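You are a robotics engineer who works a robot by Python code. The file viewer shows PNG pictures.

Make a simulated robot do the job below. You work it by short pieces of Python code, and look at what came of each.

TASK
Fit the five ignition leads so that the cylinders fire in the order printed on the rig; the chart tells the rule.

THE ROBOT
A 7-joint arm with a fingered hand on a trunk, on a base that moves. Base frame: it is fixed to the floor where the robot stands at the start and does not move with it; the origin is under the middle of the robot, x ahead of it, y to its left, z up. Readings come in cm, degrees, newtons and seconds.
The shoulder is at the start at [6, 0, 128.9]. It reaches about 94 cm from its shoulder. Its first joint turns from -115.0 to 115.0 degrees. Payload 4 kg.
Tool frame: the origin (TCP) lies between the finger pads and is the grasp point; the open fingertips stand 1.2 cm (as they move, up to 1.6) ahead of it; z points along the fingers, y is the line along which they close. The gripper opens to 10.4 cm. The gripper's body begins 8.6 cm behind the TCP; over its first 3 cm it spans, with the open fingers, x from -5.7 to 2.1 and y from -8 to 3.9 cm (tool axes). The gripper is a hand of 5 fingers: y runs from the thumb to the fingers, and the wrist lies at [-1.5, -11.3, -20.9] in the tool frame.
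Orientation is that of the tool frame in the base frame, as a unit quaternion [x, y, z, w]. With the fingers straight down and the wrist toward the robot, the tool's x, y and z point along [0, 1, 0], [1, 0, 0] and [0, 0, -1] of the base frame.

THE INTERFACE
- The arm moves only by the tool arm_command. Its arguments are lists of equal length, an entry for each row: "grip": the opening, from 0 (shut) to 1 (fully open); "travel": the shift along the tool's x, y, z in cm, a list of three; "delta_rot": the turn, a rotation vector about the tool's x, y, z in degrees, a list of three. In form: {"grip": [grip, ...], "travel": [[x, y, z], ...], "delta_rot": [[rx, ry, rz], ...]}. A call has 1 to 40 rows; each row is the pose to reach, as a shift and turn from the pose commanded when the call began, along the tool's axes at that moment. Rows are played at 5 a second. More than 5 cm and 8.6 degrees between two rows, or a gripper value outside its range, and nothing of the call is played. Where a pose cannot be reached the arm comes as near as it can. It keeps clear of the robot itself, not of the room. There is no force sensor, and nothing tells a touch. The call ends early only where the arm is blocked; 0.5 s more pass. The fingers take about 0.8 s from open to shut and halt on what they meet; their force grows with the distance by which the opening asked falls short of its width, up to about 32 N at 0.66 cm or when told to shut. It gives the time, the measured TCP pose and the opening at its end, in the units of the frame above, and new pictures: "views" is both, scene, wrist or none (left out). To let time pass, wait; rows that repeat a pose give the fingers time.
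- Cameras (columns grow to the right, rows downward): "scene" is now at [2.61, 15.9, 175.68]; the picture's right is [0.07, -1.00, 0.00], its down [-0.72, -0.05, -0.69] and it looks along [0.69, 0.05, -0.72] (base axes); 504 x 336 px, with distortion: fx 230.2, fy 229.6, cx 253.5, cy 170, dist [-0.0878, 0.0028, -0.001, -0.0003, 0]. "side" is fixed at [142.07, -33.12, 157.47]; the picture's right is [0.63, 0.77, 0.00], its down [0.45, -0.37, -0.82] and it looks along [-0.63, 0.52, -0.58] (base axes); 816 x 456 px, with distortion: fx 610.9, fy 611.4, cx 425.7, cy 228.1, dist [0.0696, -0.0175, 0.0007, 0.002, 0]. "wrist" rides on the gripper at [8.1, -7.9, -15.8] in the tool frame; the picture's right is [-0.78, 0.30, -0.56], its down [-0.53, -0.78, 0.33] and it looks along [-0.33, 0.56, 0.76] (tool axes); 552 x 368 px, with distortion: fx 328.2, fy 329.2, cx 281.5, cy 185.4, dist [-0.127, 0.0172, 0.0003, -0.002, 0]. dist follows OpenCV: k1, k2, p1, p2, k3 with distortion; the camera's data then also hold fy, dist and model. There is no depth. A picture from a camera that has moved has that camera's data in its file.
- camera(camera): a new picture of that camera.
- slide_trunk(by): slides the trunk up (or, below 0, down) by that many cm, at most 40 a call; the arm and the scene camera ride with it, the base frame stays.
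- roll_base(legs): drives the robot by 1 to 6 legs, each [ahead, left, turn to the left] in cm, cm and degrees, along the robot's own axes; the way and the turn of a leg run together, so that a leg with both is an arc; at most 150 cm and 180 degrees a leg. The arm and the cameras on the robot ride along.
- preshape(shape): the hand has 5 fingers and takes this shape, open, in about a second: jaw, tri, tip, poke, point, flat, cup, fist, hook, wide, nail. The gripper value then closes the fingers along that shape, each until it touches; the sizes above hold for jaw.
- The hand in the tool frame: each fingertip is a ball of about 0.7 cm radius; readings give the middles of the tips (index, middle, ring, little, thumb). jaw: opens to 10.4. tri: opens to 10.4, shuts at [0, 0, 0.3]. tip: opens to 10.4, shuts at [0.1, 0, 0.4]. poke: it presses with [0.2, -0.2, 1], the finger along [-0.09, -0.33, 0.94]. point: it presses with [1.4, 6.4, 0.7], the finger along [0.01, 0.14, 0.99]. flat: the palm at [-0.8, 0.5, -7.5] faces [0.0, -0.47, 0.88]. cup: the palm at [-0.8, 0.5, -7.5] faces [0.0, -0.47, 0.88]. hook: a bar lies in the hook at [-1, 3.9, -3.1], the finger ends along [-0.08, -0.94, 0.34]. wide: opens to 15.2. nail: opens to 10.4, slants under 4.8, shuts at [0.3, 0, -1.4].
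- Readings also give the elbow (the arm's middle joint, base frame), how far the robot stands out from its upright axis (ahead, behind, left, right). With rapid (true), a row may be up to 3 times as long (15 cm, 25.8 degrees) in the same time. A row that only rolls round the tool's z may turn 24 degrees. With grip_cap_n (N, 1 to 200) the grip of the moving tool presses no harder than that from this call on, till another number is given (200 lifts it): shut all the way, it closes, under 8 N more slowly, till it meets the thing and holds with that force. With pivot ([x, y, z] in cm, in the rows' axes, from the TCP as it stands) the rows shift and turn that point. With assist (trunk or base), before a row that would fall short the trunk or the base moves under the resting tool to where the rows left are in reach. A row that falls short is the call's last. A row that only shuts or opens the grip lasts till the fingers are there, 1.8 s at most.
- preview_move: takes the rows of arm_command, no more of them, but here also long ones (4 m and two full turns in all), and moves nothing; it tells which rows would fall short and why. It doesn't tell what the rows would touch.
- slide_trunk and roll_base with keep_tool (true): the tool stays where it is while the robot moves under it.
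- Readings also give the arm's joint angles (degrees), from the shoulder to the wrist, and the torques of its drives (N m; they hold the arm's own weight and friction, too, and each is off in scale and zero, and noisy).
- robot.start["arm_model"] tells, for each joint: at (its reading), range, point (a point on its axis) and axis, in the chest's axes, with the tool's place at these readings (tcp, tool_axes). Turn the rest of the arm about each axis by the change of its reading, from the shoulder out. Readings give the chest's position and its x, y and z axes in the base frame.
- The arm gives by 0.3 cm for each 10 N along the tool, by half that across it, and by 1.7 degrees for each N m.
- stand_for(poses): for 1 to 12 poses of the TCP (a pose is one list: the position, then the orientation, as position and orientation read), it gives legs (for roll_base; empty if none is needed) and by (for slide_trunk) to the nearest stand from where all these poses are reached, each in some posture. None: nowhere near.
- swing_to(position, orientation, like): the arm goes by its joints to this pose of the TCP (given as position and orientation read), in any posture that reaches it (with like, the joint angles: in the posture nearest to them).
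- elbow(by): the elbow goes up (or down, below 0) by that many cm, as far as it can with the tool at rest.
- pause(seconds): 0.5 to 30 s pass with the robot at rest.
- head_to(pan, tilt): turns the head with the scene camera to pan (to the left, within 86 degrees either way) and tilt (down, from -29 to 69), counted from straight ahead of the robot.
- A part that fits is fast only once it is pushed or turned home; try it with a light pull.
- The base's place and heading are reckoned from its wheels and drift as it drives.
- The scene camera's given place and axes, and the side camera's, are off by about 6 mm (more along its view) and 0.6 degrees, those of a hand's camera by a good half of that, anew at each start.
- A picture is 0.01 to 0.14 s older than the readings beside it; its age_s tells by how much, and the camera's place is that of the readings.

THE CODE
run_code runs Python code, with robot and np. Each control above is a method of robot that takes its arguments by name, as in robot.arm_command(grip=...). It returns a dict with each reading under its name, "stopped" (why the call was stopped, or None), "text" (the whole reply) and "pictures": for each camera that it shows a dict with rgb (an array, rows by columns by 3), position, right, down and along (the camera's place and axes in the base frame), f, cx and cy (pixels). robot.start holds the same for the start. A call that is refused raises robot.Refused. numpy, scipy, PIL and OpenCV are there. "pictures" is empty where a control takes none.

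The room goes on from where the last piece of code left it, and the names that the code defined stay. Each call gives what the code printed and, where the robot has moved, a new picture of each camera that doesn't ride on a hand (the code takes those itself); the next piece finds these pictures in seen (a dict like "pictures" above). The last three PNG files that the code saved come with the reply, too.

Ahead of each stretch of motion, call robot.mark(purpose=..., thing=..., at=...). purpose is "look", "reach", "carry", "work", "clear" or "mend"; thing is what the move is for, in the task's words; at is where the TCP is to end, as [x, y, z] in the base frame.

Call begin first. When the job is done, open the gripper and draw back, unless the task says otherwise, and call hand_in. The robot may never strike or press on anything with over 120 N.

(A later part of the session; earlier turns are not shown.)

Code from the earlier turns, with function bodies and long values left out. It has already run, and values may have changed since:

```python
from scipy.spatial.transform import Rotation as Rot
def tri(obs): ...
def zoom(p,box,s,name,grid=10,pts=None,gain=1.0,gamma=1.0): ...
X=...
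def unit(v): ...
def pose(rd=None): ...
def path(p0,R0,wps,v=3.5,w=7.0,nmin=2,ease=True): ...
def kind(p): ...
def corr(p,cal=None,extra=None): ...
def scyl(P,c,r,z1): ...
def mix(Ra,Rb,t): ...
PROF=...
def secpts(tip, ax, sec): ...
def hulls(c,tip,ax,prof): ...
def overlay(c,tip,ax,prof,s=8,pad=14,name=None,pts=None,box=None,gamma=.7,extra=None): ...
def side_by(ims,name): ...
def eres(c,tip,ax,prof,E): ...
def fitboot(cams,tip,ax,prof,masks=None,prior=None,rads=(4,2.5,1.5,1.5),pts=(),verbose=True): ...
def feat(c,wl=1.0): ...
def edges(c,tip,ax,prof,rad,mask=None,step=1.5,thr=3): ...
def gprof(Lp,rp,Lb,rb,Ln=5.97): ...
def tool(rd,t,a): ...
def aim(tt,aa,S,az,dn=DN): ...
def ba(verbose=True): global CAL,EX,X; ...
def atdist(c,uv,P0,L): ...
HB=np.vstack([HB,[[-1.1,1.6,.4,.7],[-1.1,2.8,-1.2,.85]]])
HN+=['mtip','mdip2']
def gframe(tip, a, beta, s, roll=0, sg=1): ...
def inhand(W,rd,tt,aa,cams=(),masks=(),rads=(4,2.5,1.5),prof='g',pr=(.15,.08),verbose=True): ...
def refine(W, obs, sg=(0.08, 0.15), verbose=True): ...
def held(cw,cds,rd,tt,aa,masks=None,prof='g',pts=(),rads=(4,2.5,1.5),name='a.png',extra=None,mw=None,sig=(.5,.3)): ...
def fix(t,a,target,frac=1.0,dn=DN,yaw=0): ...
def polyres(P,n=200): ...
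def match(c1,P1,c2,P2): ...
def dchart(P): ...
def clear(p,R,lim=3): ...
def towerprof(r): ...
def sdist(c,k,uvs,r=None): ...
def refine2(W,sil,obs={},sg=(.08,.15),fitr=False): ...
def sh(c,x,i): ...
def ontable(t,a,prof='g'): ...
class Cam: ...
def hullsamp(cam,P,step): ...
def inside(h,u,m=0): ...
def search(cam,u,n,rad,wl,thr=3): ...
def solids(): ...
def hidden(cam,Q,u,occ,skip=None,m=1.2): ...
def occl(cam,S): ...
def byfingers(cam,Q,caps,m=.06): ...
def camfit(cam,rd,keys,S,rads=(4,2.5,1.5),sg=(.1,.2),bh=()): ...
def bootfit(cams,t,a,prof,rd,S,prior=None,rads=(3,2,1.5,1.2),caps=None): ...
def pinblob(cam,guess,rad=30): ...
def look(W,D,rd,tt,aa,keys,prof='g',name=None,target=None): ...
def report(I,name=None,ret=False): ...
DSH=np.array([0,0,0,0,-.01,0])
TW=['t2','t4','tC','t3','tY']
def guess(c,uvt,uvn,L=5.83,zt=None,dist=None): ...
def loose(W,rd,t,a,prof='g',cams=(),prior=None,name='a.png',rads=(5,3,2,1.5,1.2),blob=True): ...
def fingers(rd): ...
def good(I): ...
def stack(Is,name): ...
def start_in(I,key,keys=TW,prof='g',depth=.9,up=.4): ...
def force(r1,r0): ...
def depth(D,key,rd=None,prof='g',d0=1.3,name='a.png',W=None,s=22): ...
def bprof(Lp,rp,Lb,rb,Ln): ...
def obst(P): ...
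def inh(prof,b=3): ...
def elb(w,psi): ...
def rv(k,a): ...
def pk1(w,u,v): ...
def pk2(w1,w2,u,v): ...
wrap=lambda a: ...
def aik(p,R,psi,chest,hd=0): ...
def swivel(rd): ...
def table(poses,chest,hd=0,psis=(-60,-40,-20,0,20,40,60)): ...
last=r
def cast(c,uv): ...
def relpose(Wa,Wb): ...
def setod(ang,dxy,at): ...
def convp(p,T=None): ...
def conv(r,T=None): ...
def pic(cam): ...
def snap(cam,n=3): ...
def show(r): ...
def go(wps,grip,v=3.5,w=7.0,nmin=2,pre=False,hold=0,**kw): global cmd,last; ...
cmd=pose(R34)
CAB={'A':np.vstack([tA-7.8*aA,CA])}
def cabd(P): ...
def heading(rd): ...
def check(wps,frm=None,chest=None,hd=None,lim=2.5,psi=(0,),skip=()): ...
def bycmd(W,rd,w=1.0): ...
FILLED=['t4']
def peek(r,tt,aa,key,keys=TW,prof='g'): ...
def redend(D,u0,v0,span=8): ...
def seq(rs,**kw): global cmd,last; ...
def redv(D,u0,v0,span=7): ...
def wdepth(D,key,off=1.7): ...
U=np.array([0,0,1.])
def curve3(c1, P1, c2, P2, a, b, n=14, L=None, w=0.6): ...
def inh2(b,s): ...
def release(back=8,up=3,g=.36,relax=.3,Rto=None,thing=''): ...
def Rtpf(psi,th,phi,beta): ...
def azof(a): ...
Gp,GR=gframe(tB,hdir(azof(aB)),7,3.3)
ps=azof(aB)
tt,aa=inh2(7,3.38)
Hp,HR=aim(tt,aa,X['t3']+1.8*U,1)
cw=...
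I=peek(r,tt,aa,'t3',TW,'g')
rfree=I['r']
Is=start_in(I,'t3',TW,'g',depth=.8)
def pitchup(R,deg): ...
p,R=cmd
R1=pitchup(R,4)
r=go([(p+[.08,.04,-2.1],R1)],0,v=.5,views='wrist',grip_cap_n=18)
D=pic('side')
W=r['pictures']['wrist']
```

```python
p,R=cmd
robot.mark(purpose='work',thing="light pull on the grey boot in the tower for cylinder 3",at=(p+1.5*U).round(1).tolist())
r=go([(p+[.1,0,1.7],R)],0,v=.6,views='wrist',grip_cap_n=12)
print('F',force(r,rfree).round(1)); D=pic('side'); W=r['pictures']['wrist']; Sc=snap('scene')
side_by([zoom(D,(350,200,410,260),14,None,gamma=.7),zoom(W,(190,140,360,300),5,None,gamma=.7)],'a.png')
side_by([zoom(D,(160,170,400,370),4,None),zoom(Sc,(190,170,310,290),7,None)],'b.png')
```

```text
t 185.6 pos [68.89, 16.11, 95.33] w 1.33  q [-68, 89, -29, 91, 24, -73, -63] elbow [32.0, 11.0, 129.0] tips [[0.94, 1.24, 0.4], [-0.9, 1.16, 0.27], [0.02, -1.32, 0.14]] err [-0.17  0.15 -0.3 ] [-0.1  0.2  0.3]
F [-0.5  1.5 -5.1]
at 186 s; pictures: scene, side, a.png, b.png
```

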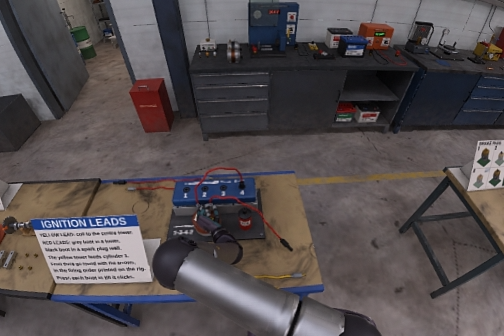

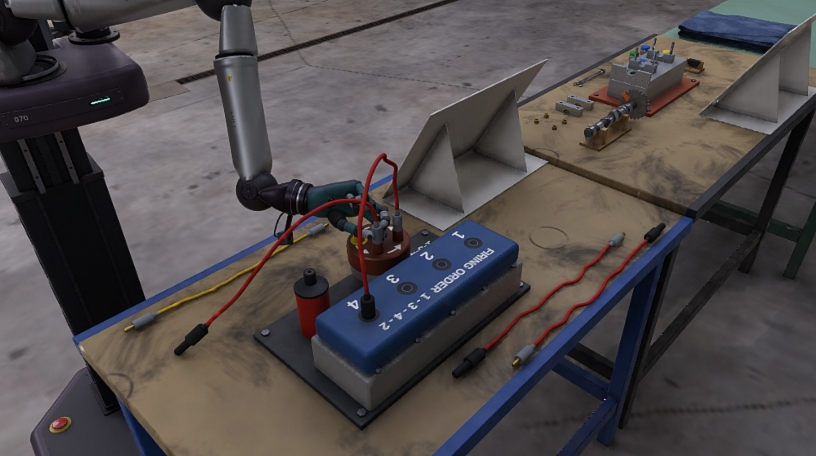

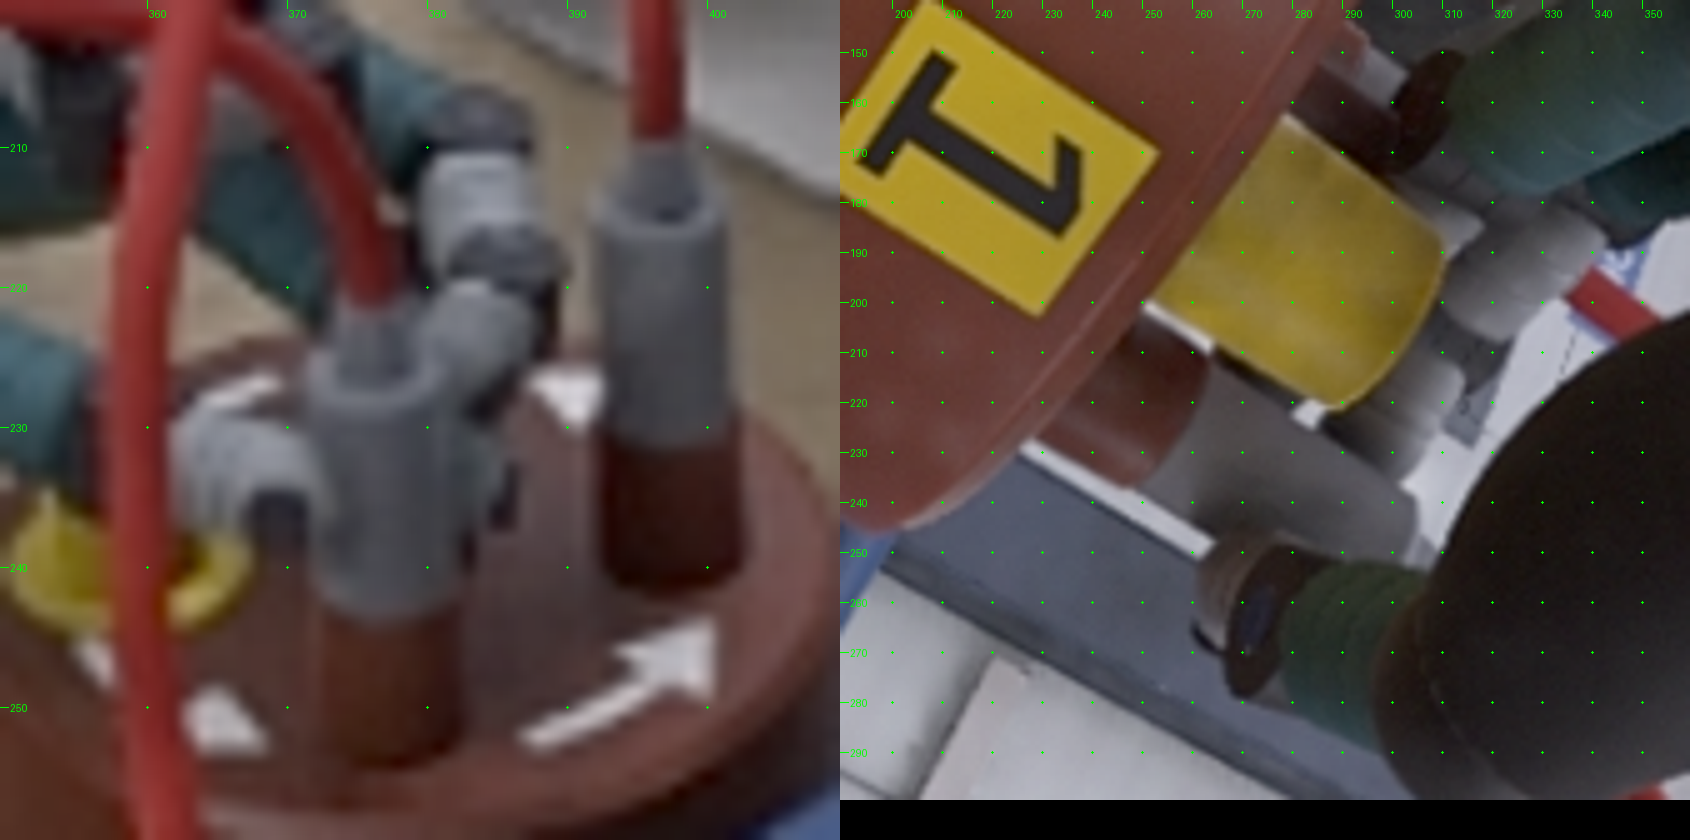

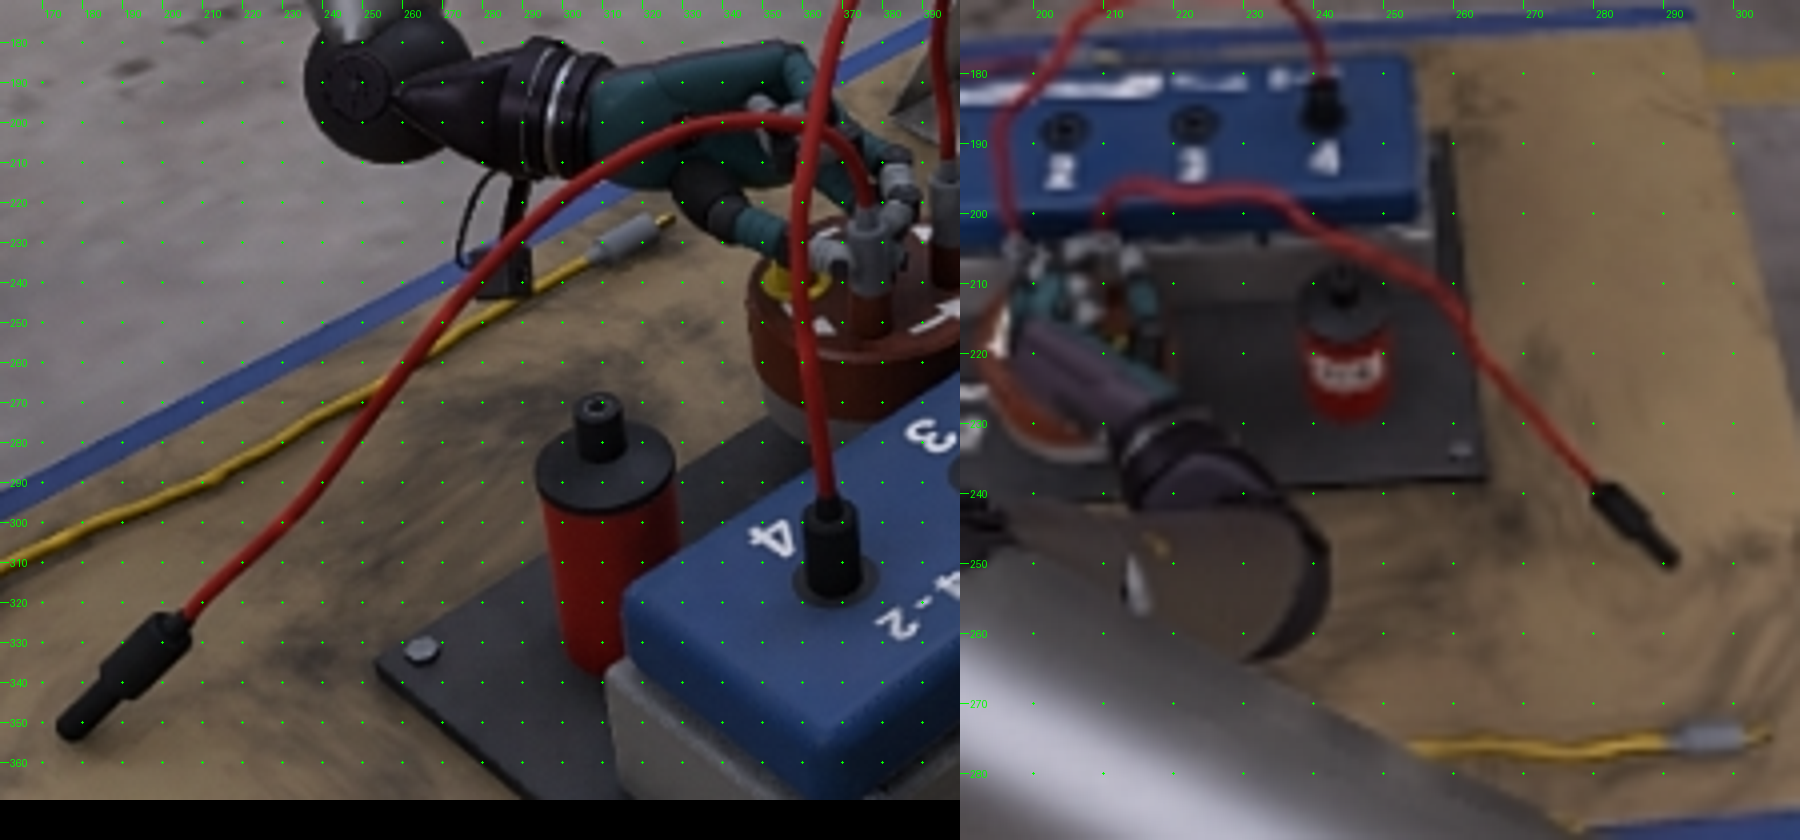

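```python
FILLED.append('t3')
cD=corr(D,None,DSH); cS=corr(Sc)
t0,e=tri([(cD,np.array([175.5,353.])),(cS,np.array([291.3,250.2]))]); n0,e2=tri([(cD,np.array([205,323.5])),(cS,np.array([280.5,238.5]))]); print(t0.round(2),e,n0.round(2),e2,np.linalg.norm(t0-n0))
c=Cam(cD); cs=Cam(cS)
tK,aK,q=bootfit([c,cs],t0,unit(t0-n0),'b',last,{},lambda t,a:ontable(t,a,'b'),rads=(1.6,1.5,1.2)); print(tK.round(2),aK.round(3),q,azof(aK),np.degrees(np.arcsin(-aK[2])))
side_by([overlay(c.out(),tK,aK,PROF['b'],s=12,pad=10,pts=c.pts),overlay(cs.out(),tK,aK,PROF['b'],s=16,pad=10,pts=cs.pts)],'a.png')
CAB['B']=curve3(cD,[(376.5,221),(373,211),(364,201),(350,199),(330,202),(308,213),(285,232),(262,258),(245,281),(230,299),(205,323.5)],cS,[(210,202.5),(210.7,197.5),(214,195.8),(222,197),(232,197.5),(240,202),(250,206.5),(258,211),(263,220),(271,228),(280.5,238.5)],X['t3']+4.3*U,tK-7.8*aK,n=14); print(CAB['B'].round(1))
```

```text
[ 58.88 -18.86  80.32] [array([ 0.7, -0.2]), array([0.3, 0.1])] [ 61.36 -13.72  85.77] [array([ 0.3, -0.1]), array([0.1, 0. ])] 7.89120051277704
[ 59.02 -18.87  80.5 ] [-0.3   -0.685 -0.664] [(89, 1.0), (25, 0.92)] -113.64384610777148 41.57554312014036
len 41.8 res 0.1
[[ 69.3  16.1  97.8]
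 [ 69.3  15.2 100.9]
 [ 68.9  13.  103.1]
 [ 68.   10.  103.8]
 [ 67.8   6.9 104.1]
 [ 67.2   3.9 103. ]
 [ 66.8   1.1 101.5]
 [ 66.6  -1.7  99.8]
 [ 66.3  -4.   97.7]
 [ 65.1  -5.5  95.1]
 [ 64.2  -7.3  92.5]
 [ 63.5  -9.5  90.2]
 [ 62.5 -11.6  88. ]
 [ 61.4 -13.5  85.7]]
at 186 s; pictures: a.png
```

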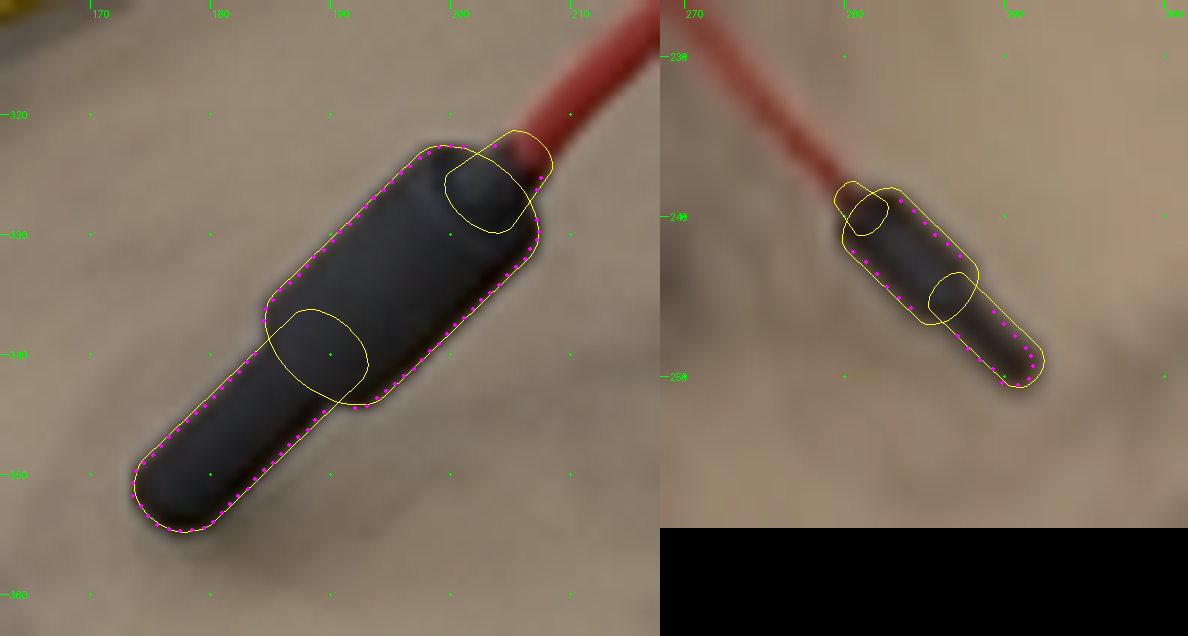

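```python
def checkb(wps,tt,aa,L=6.5,**kw):
    global HB,HN
    h0,n0=HB,HN
    HB=np.vstack([HB,[np.r_[tt-aa*s,.65 if s<3 else 1] for s in (.6,2,4,L)]]); HN=list(HN)+['stem0','stem1','body0','body1']
    try: check(wps,**kw)
    finally: HB,HN=h0,n0
tt,aa=inh2(8,5.65)
for h in (25,35,40,45,50,55,65):
    A_=aim(tt,aa,X['w3']+2*U,h); B_=aim(tt,aa,X['w3']-3.9*U,h); print(h,end=' '); check([B_],frm=A_,lim=2,skip=('cabB',),psi=(-20,0,20))
ps=azof(aK); th=np.degrees(np.arcsin(-aK[2]))
for phi in (-10,-30,-45,-60):
    R_=Rtpf(ps,th,phi,8); p_=tK-R_@tt; print(phi,p_.round(1),R_[:,2].round(2),clear(p_,R_)); table({'g':(p_,R_),'pre':(p_-5*R_[:,2],R_)},last['chest position'])
```

```text
25 2 rows, margin 59 {'block': (0.2, 'itip', 1), 'coil': (-0.8, 'cam', 1), 'coilT': (0.1, 'heel', 1)}
35 2 rows, margin 55 {'block': (0.2, 'itip', 1), 'coil': (1.6, 'cam', 1), 'coilT': (1.0, 'heel', 1)}
40 2 rows, margin 50 {'block': (0.2, 'itip', 1), 'coilT': (1.9, 'heel', 1), 'w4': (1.8, 'tmid', 1)}
45 2 rows, margin 44 {'block': (0.2, 'itip', 1), 'w4': (1.3, 'tbase', 0), 'cabA': (1.8, 'tbase', 0)}
50 2 rows, margin 36 {'block': (0.2, 'itip', 1), 'w4': (0.6, 'tbase', 1), 'cabA': (1.1, 'tbase', 0)}
55 2 rows, margin 26 {'block': (0.2, 'itip', 1), 'w4': (-0.1, 'tbase', 1), 'cabA': (0.4, 'tbase', 0)}
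65 2 rows, margin -99 {'block': (0.2, 'itip', 1), 'w4': (-1.6, 'tbase', 0), 'cabA': (-1.1, 'tbase', 0)}
-10 [ 60.6 -15.1  84.5] [ 0.38  0.43 -0.82] {'table': (2.6, 'itip')}
g      [16, -7, 12, 32, 50, 37, 23] best q [  -4.   78.  -18.   87. -112.  -65.  -44.] psi0 q [  10.   75.   -0.   87. -131.  -53.  -35.]
pre    [17, -7, 12, 30, 48, 35, 20] best q [  -3.   71.  -19.   94. -115.  -66.  -46.] psi0 q [  13.   68.   -0.   94. -134.  -54.  -36.]
-30 [ 60.5 -15.1  84.4] [ 0.64  0.23 -0.73] {'table': (2.2, 'itip')}
g      [46, 2, 48, 48, 48, 48, 33] best q [  24.   74.   17.  103. -113.  -21.  -59.] psi0 q [  8.  71.  -0. 103. -94. -36. -67.]
pre    [39, -2, 39, 39, 39, 39, 30] best q [ 57.  86.  48. 112. 112. -19.  54.] psi0 q [ 10.  65.  -0. 112. -93. -36. -71.]
-45 [ 60.5 -15.   84.4] [ 0.79  0.05 -0.62] {'table': (1.9, 'itip')}
g      [32, 11, 40, 40, 40, 40, 39] best q [  21.   75.   16.  112.  -46.  -26. -121.] psi0 q [   4.   72.   -0.  112.  -52.  -38. -101.]
pre    [28, 6, 30, 30, 30, 30, 30] best q [  23.   70.   17.  121.  -41.  -29. -128.] psi0 q [   5.   68.   -0.  121.  -49.  -41. -107.]
-60 [ 60.5 -15.   84.4] [ 0.88 -0.14 -0.46] {'table': (1.6, 'idip')}
g      [0, 8, 32, 35, 35, 35, 35] best q [  -4.   77.   -0.  116.  -21.  -52. -119.] psi0 q [  -4.   77.   -0.  116.  -21.  -52. -119.]
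pre    [-1, 9, 27, 27, 27, 27, 27] best q [  11.   77.   14.  125.  -16.  -54. -141.] psi0 q [  -7.   75.   -0.  125.  -18.  -59. -121.]
at 186 s; pictures: none, as the robot has not moved
```

```python
GR=Rtpf(ps,th,-42,8); Gp=tK-GR@tt; Hp,HR=aim(tt,aa,X['w3']+1.8*U,42)
p,R=cmd; h=unit(np.r_[R[:2,2],0]); pe=p-.3*U-8*h+4*U
rw=[(np.array([56,3,99.]),mix(R,GR,.35)),(np.array([53,-12,91.5]),mix(R,GR,.9)),(Gp-4.5*GR[:,2],GR)]
check([(p-.3*U-2.5*h+.4*U,R),(pe,R)]+rw+[(Gp,GR)],psi=(-20,0,20))
def Rh(psi,th,h,b=8): return Rtpf(psi,th,wrap(h-psi-180),b)
cw=[(Gp+[.6,0,3],Rh(ps,th+2,24)),(np.array([64,-13,93.]),Rh(-100,50,27)),(np.array([69.5,-7,100.]),Rh(-85,63,33)),(np.array([75,2,102.]),Rh(-60,78,40)),(np.array([79.5,10,101.2]),Rh(-25,88,42)),(Hp,HR)]
checkb(cw,tt,aa,frm=(Gp,GR),psi=(-20,0,20),skip=('cabB',),lim=3)
go([(pe,R)]+rw,.4,pre=True)
```

```text
17 rows, margin 17 {'table': (2.0, 'itip', 16), 'tY': (1.6, 'itip', 1), 't2': (0.4, 'ipip', 0), 't3': (0.1, 'itip', 0), 't4': (1.3, 'mdip2', 0), 'tC': (0.4, 'idip', 0), 'cabA': (2.1, 'mdip2', 0), 'cabB': (0.9, 'mtip', 16)}
15 rows, margin 38 {'table': (1.2, 'stem0', 0), 'block': (1.8, 'stem0', 14), 'w4': (1.6, 'tmid', 13), 'cabA': (1.4, 'tmid', 13)}
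16 rows: every row is in reach
fingertips at the last pose, as now bent (base frame): [[56.3, -15.4, 85.8], [57.1, -14.2, 87.0], [53.3, -14.8, 93.1], [53.5, -14.1, 94.3], [57.9, -16.7, 87.8]]
at 186 s; pictures: scene, side
```

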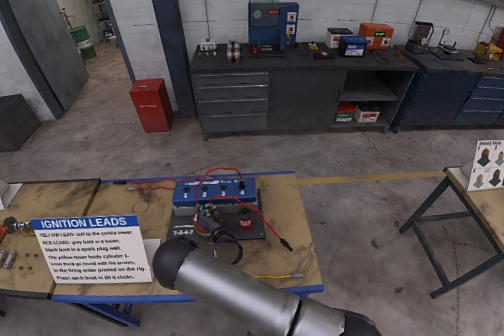

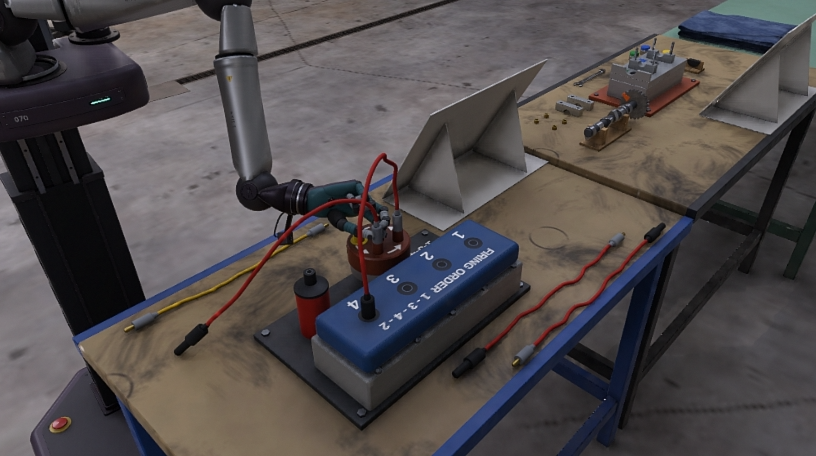

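```python
release(back=8,up=4,g=.24,relax=.25,thing="second red lead's grey boot, seated in its tower")
robot.mark(purpose='reach',thing="second red lead's black boot",at=Gp.round(1).tolist())
r=go(rw,[.24,.34,.4,.4],views='wrist'); W=bycmd(r['pictures']['wrist'],r,.5); D=pic('side')
tK2,aK2=loose(W,r,tK,aK,'b',cams=[D],prior=lambda t,a:ontable(t,a,'b'),rads=(7,5,3,2,1.5,1.2))
```

```text
t 188.6 pos [60.94, 15.86, 99.23] w 2.52  q [-76, 81, -25, 106, 29, -78, -65] elbow [27.0, 12.0, 134.0] tips [[0.96, 1.85, 0.34], [-0.89, 1.9, 0.4], [-0.04, -1.96, 0.13]] err [-0.12  0.02 -0.15] [ 0.  -0.1  0.4]
t 191.8 pos [57.16, -15.42, 87.21] w 3.93  q [-56, 102, -54, 119, -34, -92, -48] elbow [39.0, 6.0, 121.0] tips [[0.91, 2.81, 0.36], [-0.84, 2.8, 0.4], [0.01, -2.97, 0.28]] err [ 0.08 -0.01 -0.1 ] [-0.2  0.1  0.1]
boot [ 58.9  -18.84  80.4 ] [-0.338 -0.677 -0.653] [(159, 0.99), (87, 1.0)] table -0.16 | in tool [5.63 0.13 5.42] [0.994 0.022 0.107] at x=0 [0.   0.01 4.82] s 5.67
at 192 s; pictures: scene, side, a.png
```

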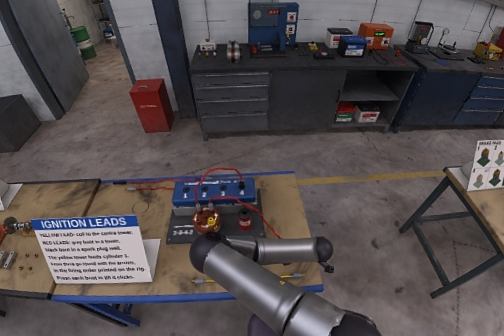

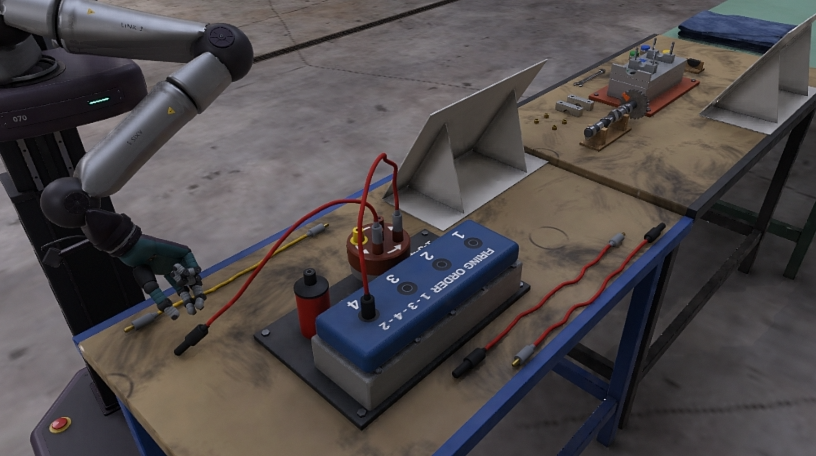

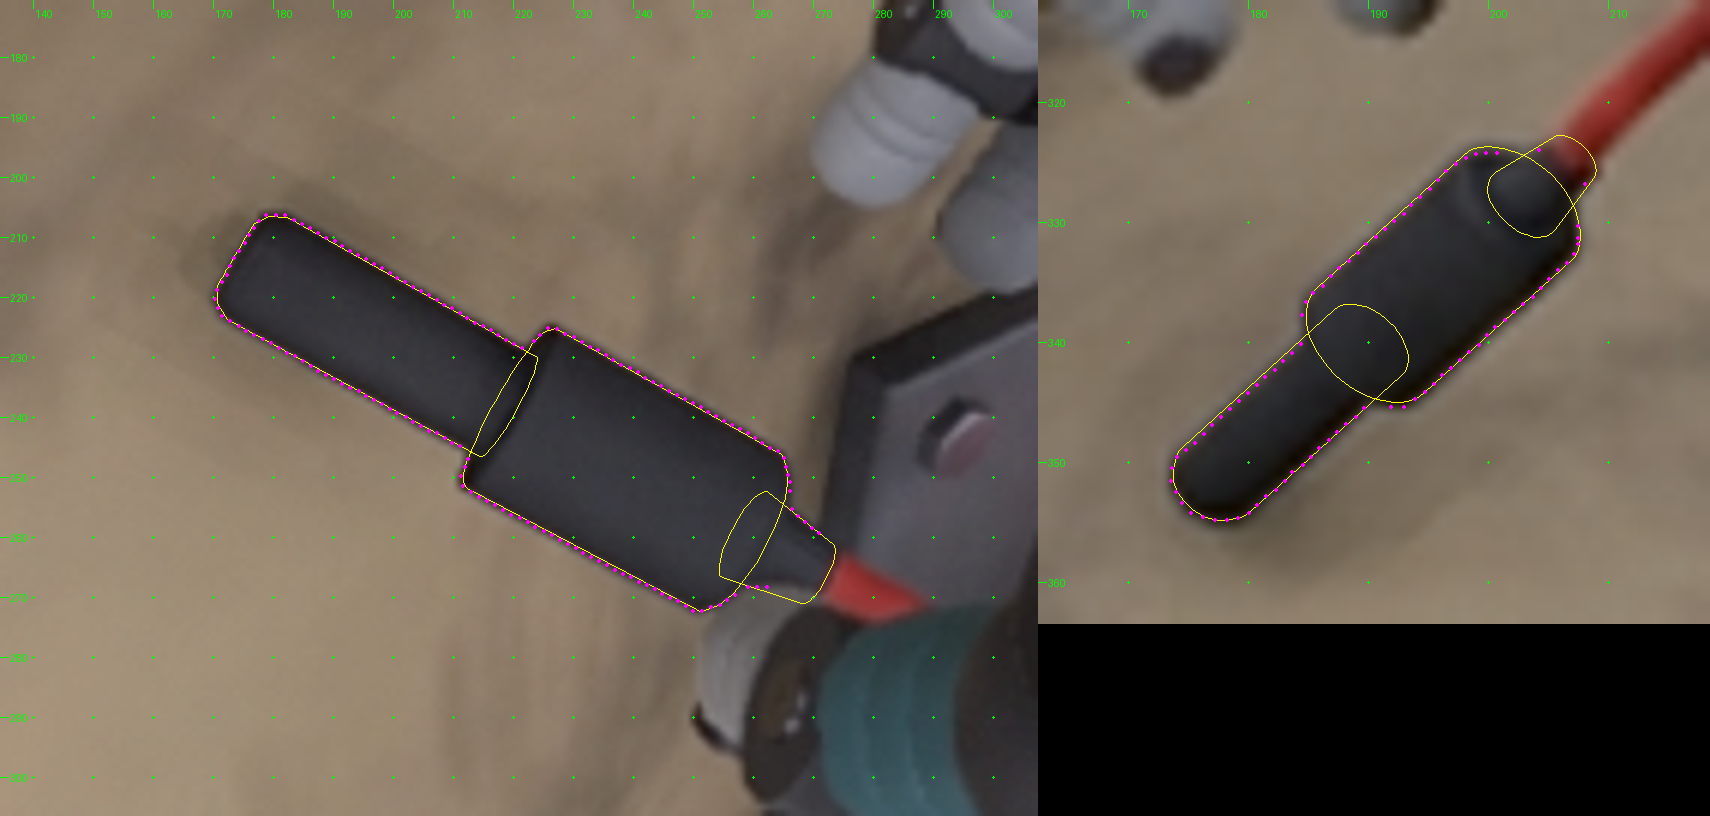

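```python
tK,aK=tK2,aK2; ps=azof(aK); th=np.degrees(np.arcsin(-aK[2]))
tt,aa=inh2(7,5.62); GR=Rh(ps,th,24,7); Gp=tK-GR@(tt-[0,0,.05])
pp,RR=path(*cmd,[(Gp-2*GR[:,2],GR),(Gp,GR)],v=1.5); gs=np.interp(np.linspace(0,1,len(pp)),[0,.6,1],[.4,.38,.31])
r=seq([(a,b,g) for a,b,g in zip(pp,RR,gs)]+[(Gp,GR,.31),(Gp,GR,.31),(Gp,GR,0)],grip_cap_n=16,views='wrist'); W=bycmd(r['pictures']['wrist'],r,.5); D=pic('side')
t_,a_=loose(W,r,tK,aK,'b',cams=[D])
```

```text
t 194.7 pos [60.57, -15.14, 84.18] w 1.33  q [-52, 104, -55, 110, -35, -88, -44] elbow [40.0, 5.0, 120.0] tips [[0.95, 1.26, 0.44], [-0.92, 1.37, 0.38], [-0.05, -1.62, 0.29]] err [-0.07 -0.09 -0.03] [-0.   0.1  0.1]
boot [ 59.14 -18.63  80.24] [-0.328 -0.636 -0.699] [(60, 0.68), (59, 0.92)] table -0.29 | in tool [5.31 0.12 1.25] [0.985 0.047 0.164] at x=0 [ 0.   -0.14  0.36] s 5.39
at 195 s; pictures: scene, side, a.png
```

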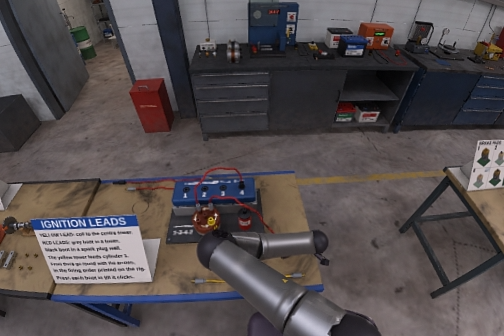

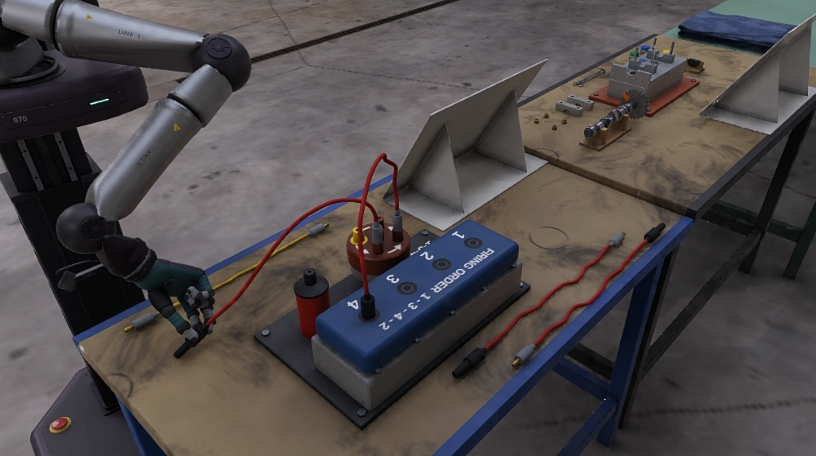

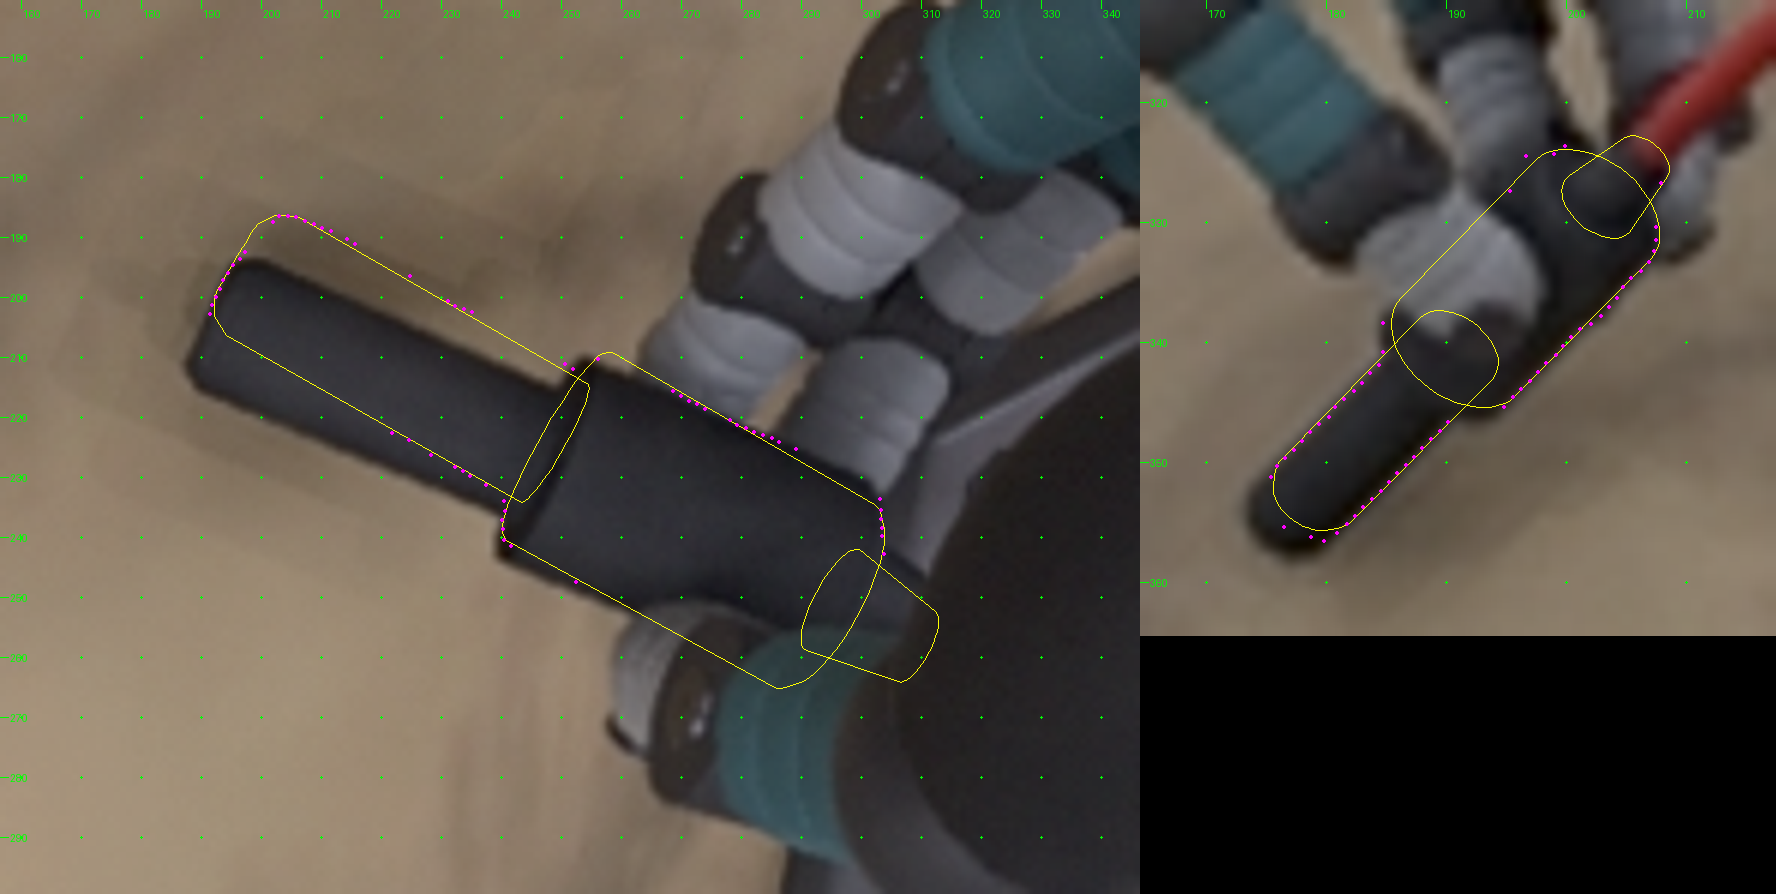

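```python
p,R=pose(r); t0=p+R@np.array([5.6,-.3,1.5]); a0=R@unit([.98,-.03,.2])
t_,a_=loose(W,r,t0,a0,'b',cams=[D],rads=(7,5,3,2,1.5,1.2))
tt,aa=R.T@(t_-p),R.T@a_
```

```text
boot [ 59.54 -19.06  80.42] [-0.246 -0.713 -0.657] [(154, 0.93), (71, 0.9)] table -0.13 | in tool [ 5.33 -0.47  1.38] [ 0.979 -0.069  0.191] at x=0 [ 0.   -0.1   0.34] s 5.44
at 195 s; pictures: a.png
```

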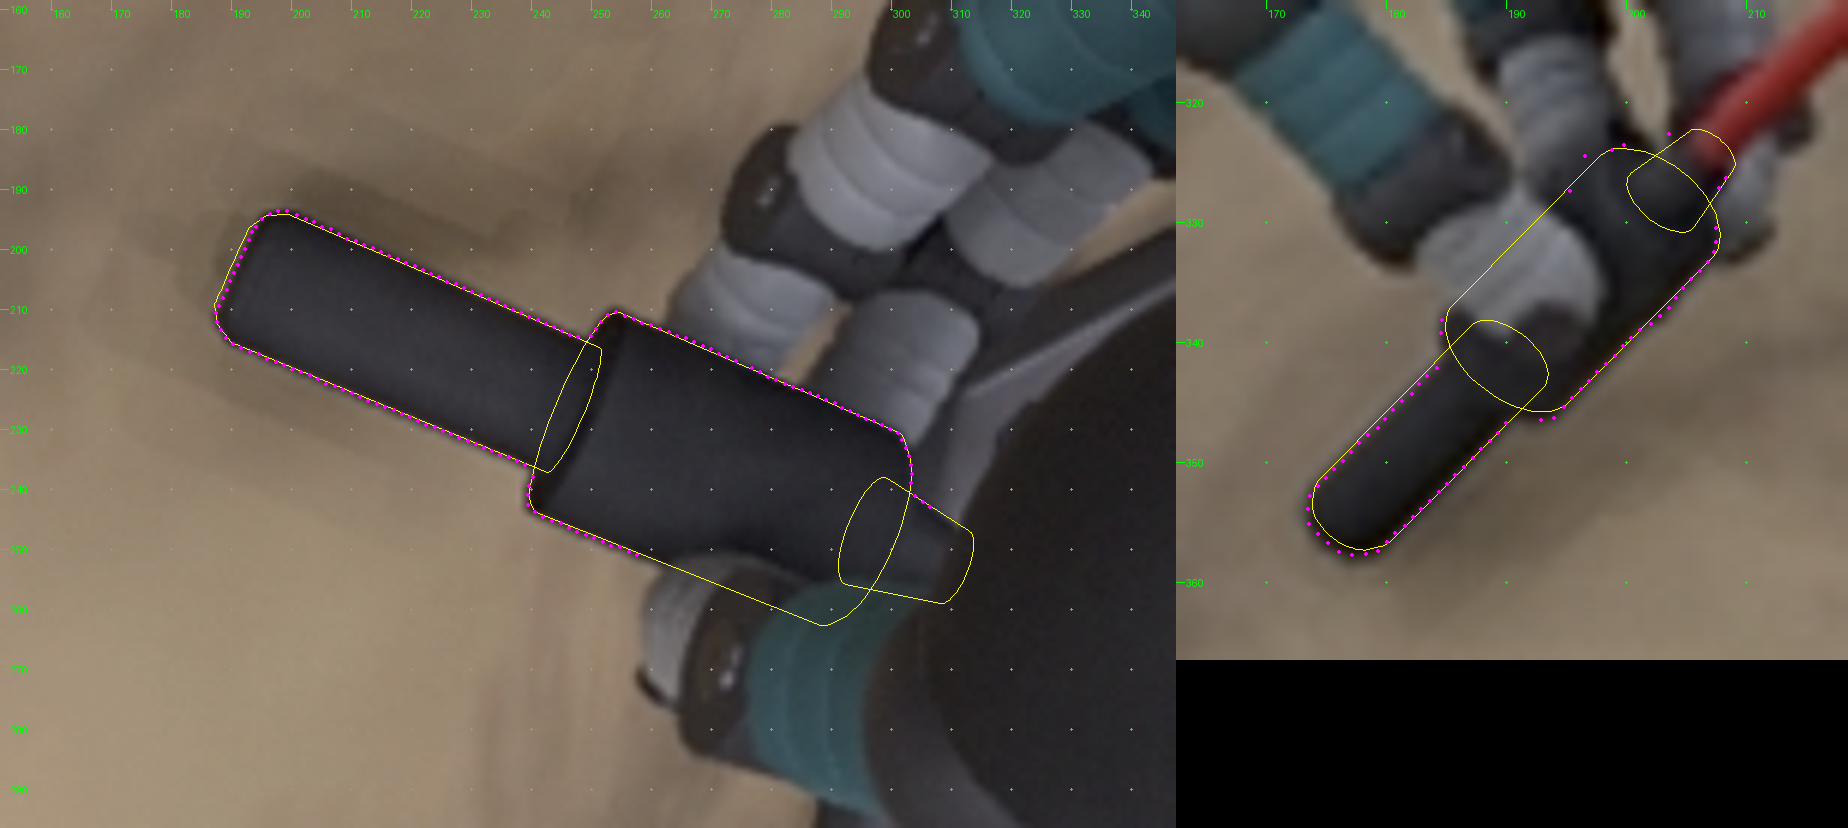

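```python
Hp,HR=aim(tt,aa,X['w3']+1.9*U,42)
def Rh2(psi,th,h): return Rh(psi,th,h,10)
cw=[(Gp+[.6,0,3],Rh(ps,th+2,24,7)),(np.array([64,-13,93.]),Rh2(-100,50,27)),(np.array([69.5,-7,100.]),Rh2(-85,63,33)),(np.array([74.5,2.5,101.8]),Rh2(-60,78,40)),(np.array([79,10.3,101.]),mix(Rh2(-25,88,42),HR,.5)),(Hp,HR)]
checkb(cw,tt,aa,psi=(-20,0,20),skip=('cabB',),lim=2.5)
robot.mark(purpose='carry',thing="second red lead's black boot into well 3",at=(Hp-3.9*U).round(1).tolist())
r=go(cw,0,v=2.8,w=6,views='wrist'); I=peek(r,tt,aa,'w3',[],'b'); report(I,'a.png'); print(good(I))
```

```text
15 rows, margin 38 {'table': (1.1, 'stem0', 0), 'block': (1.9, 'stem0', 14), 'w4': (1.7, 'tmid', 14), 'cabA': (1.6, 'tbase', 14)}
t 198.9 pos [81.49, 12.94, 99.73] w 1.13  q [-37, 94, -49, 59, -29, -92, -28] elbow [47.0, -1.0, 126.0] tips [[0.93, 1.16, 0.5], [-0.92, 1.37, 0.38], [-0.05, -1.62, 0.29]] err [-0.    0.05 -0.12] [0.1 0.2 0. ]
t 198.9 tip [0.22 0.14 1.68] ax [ 0.03   0.018 -0.999] | wrist only [0.24 0.17 1.69] [ 0.03  0.01 -1.  ] q [(151, 0.95), (71, 0.99)] 
   in tool [ 5.44 -0.56  1.65] pitch 13.1 yaw -4.4 s 5.62 off [-0.    0.05  0.02] cam None dt 0.3
True
at 199 s; pictures: scene, side, a.png
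```

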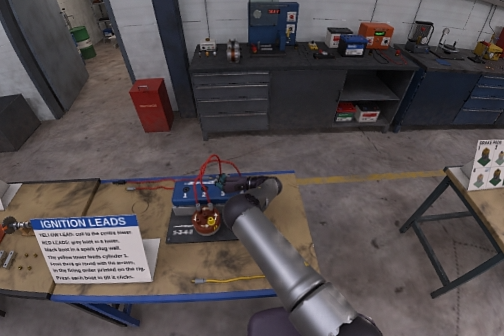

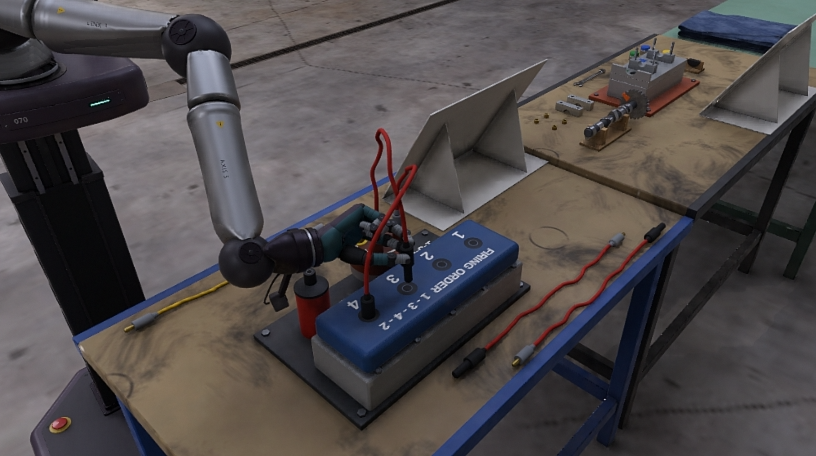

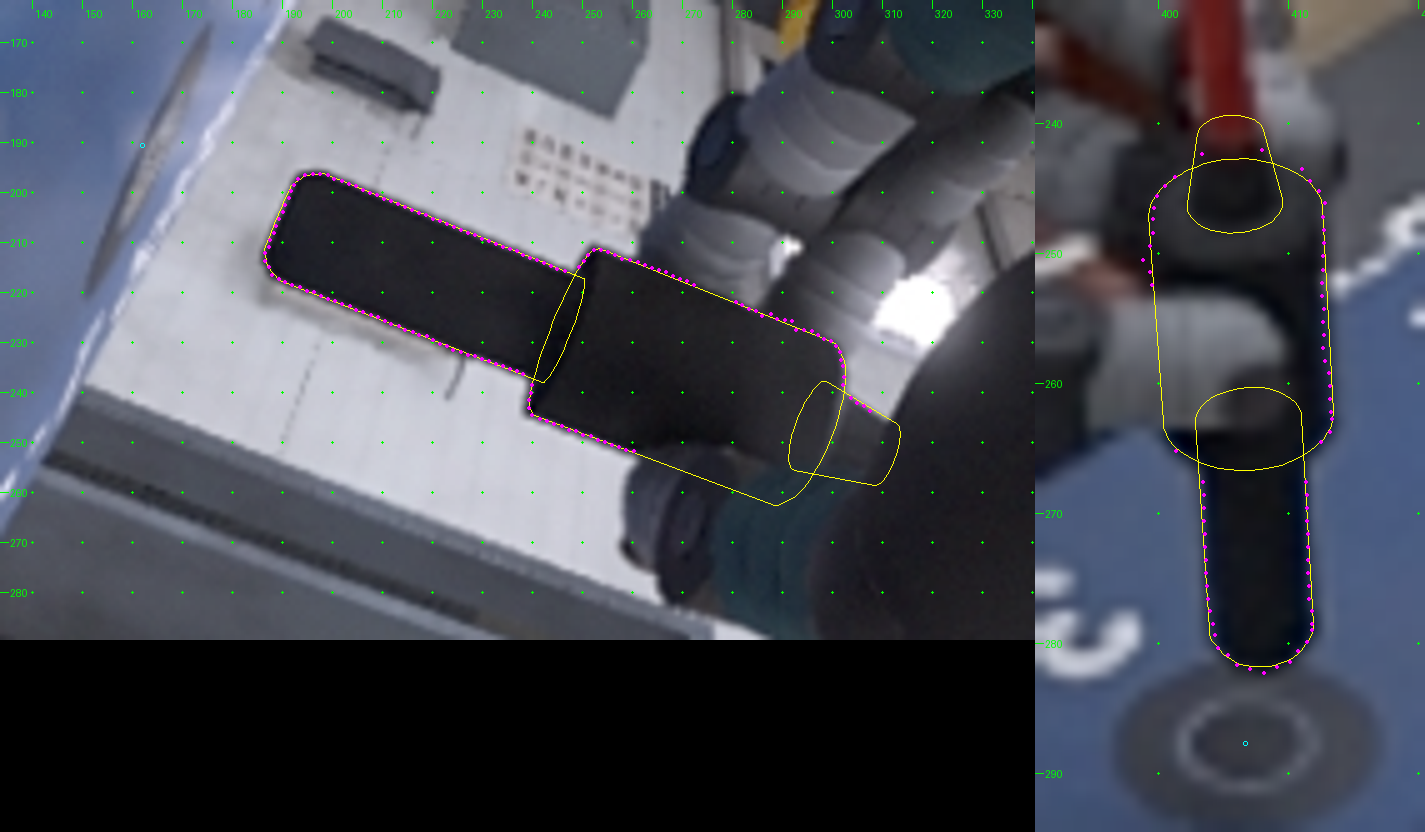

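```python
rfree=I['r']
r=go([fix(I['t'],I['a'],X['w3']+[0,0,.6],.8),fix(I['t'],I['a'],X['w3']+[0,0,.1],.8),fix(I['t'],I['a'],X['w3']-[0,0,1.8],.8)],0,v=.5,views='wrist')
D=pic('side'); print('F',force(r,rfree).round(1),wdepth(D,'w3') if 0 else '',clear(*cmd))
side_by([zoom(D,(375,230,445,305),12,None,gamma=.7),zoom(r['pictures']['wrist'],(150,120,400,330),4,None)],'a.png')
```

```text
t 200.9 pos [81.34, 13.02, 96.68] w 1.13  q [-35, 98, -48, 55, -29, -90, -28] elbow [48.0, -2.0, 124.0] tips [[0.84, 1.22, 0.42], [-0.88, 1.27, 0.43], [-0.1, -1.79, 0.34]] err [-0.07  0.18  0.29] [ 0.3 -0.3  0.3]
F [ 0.1 -0.5  4.8]  {'block': (2.5, 'itip'), 'coil': (2.9, 'cam'), 'w4': (1.7, 'tmid')}
at 201 s; pictures: scene, side, a.png
```

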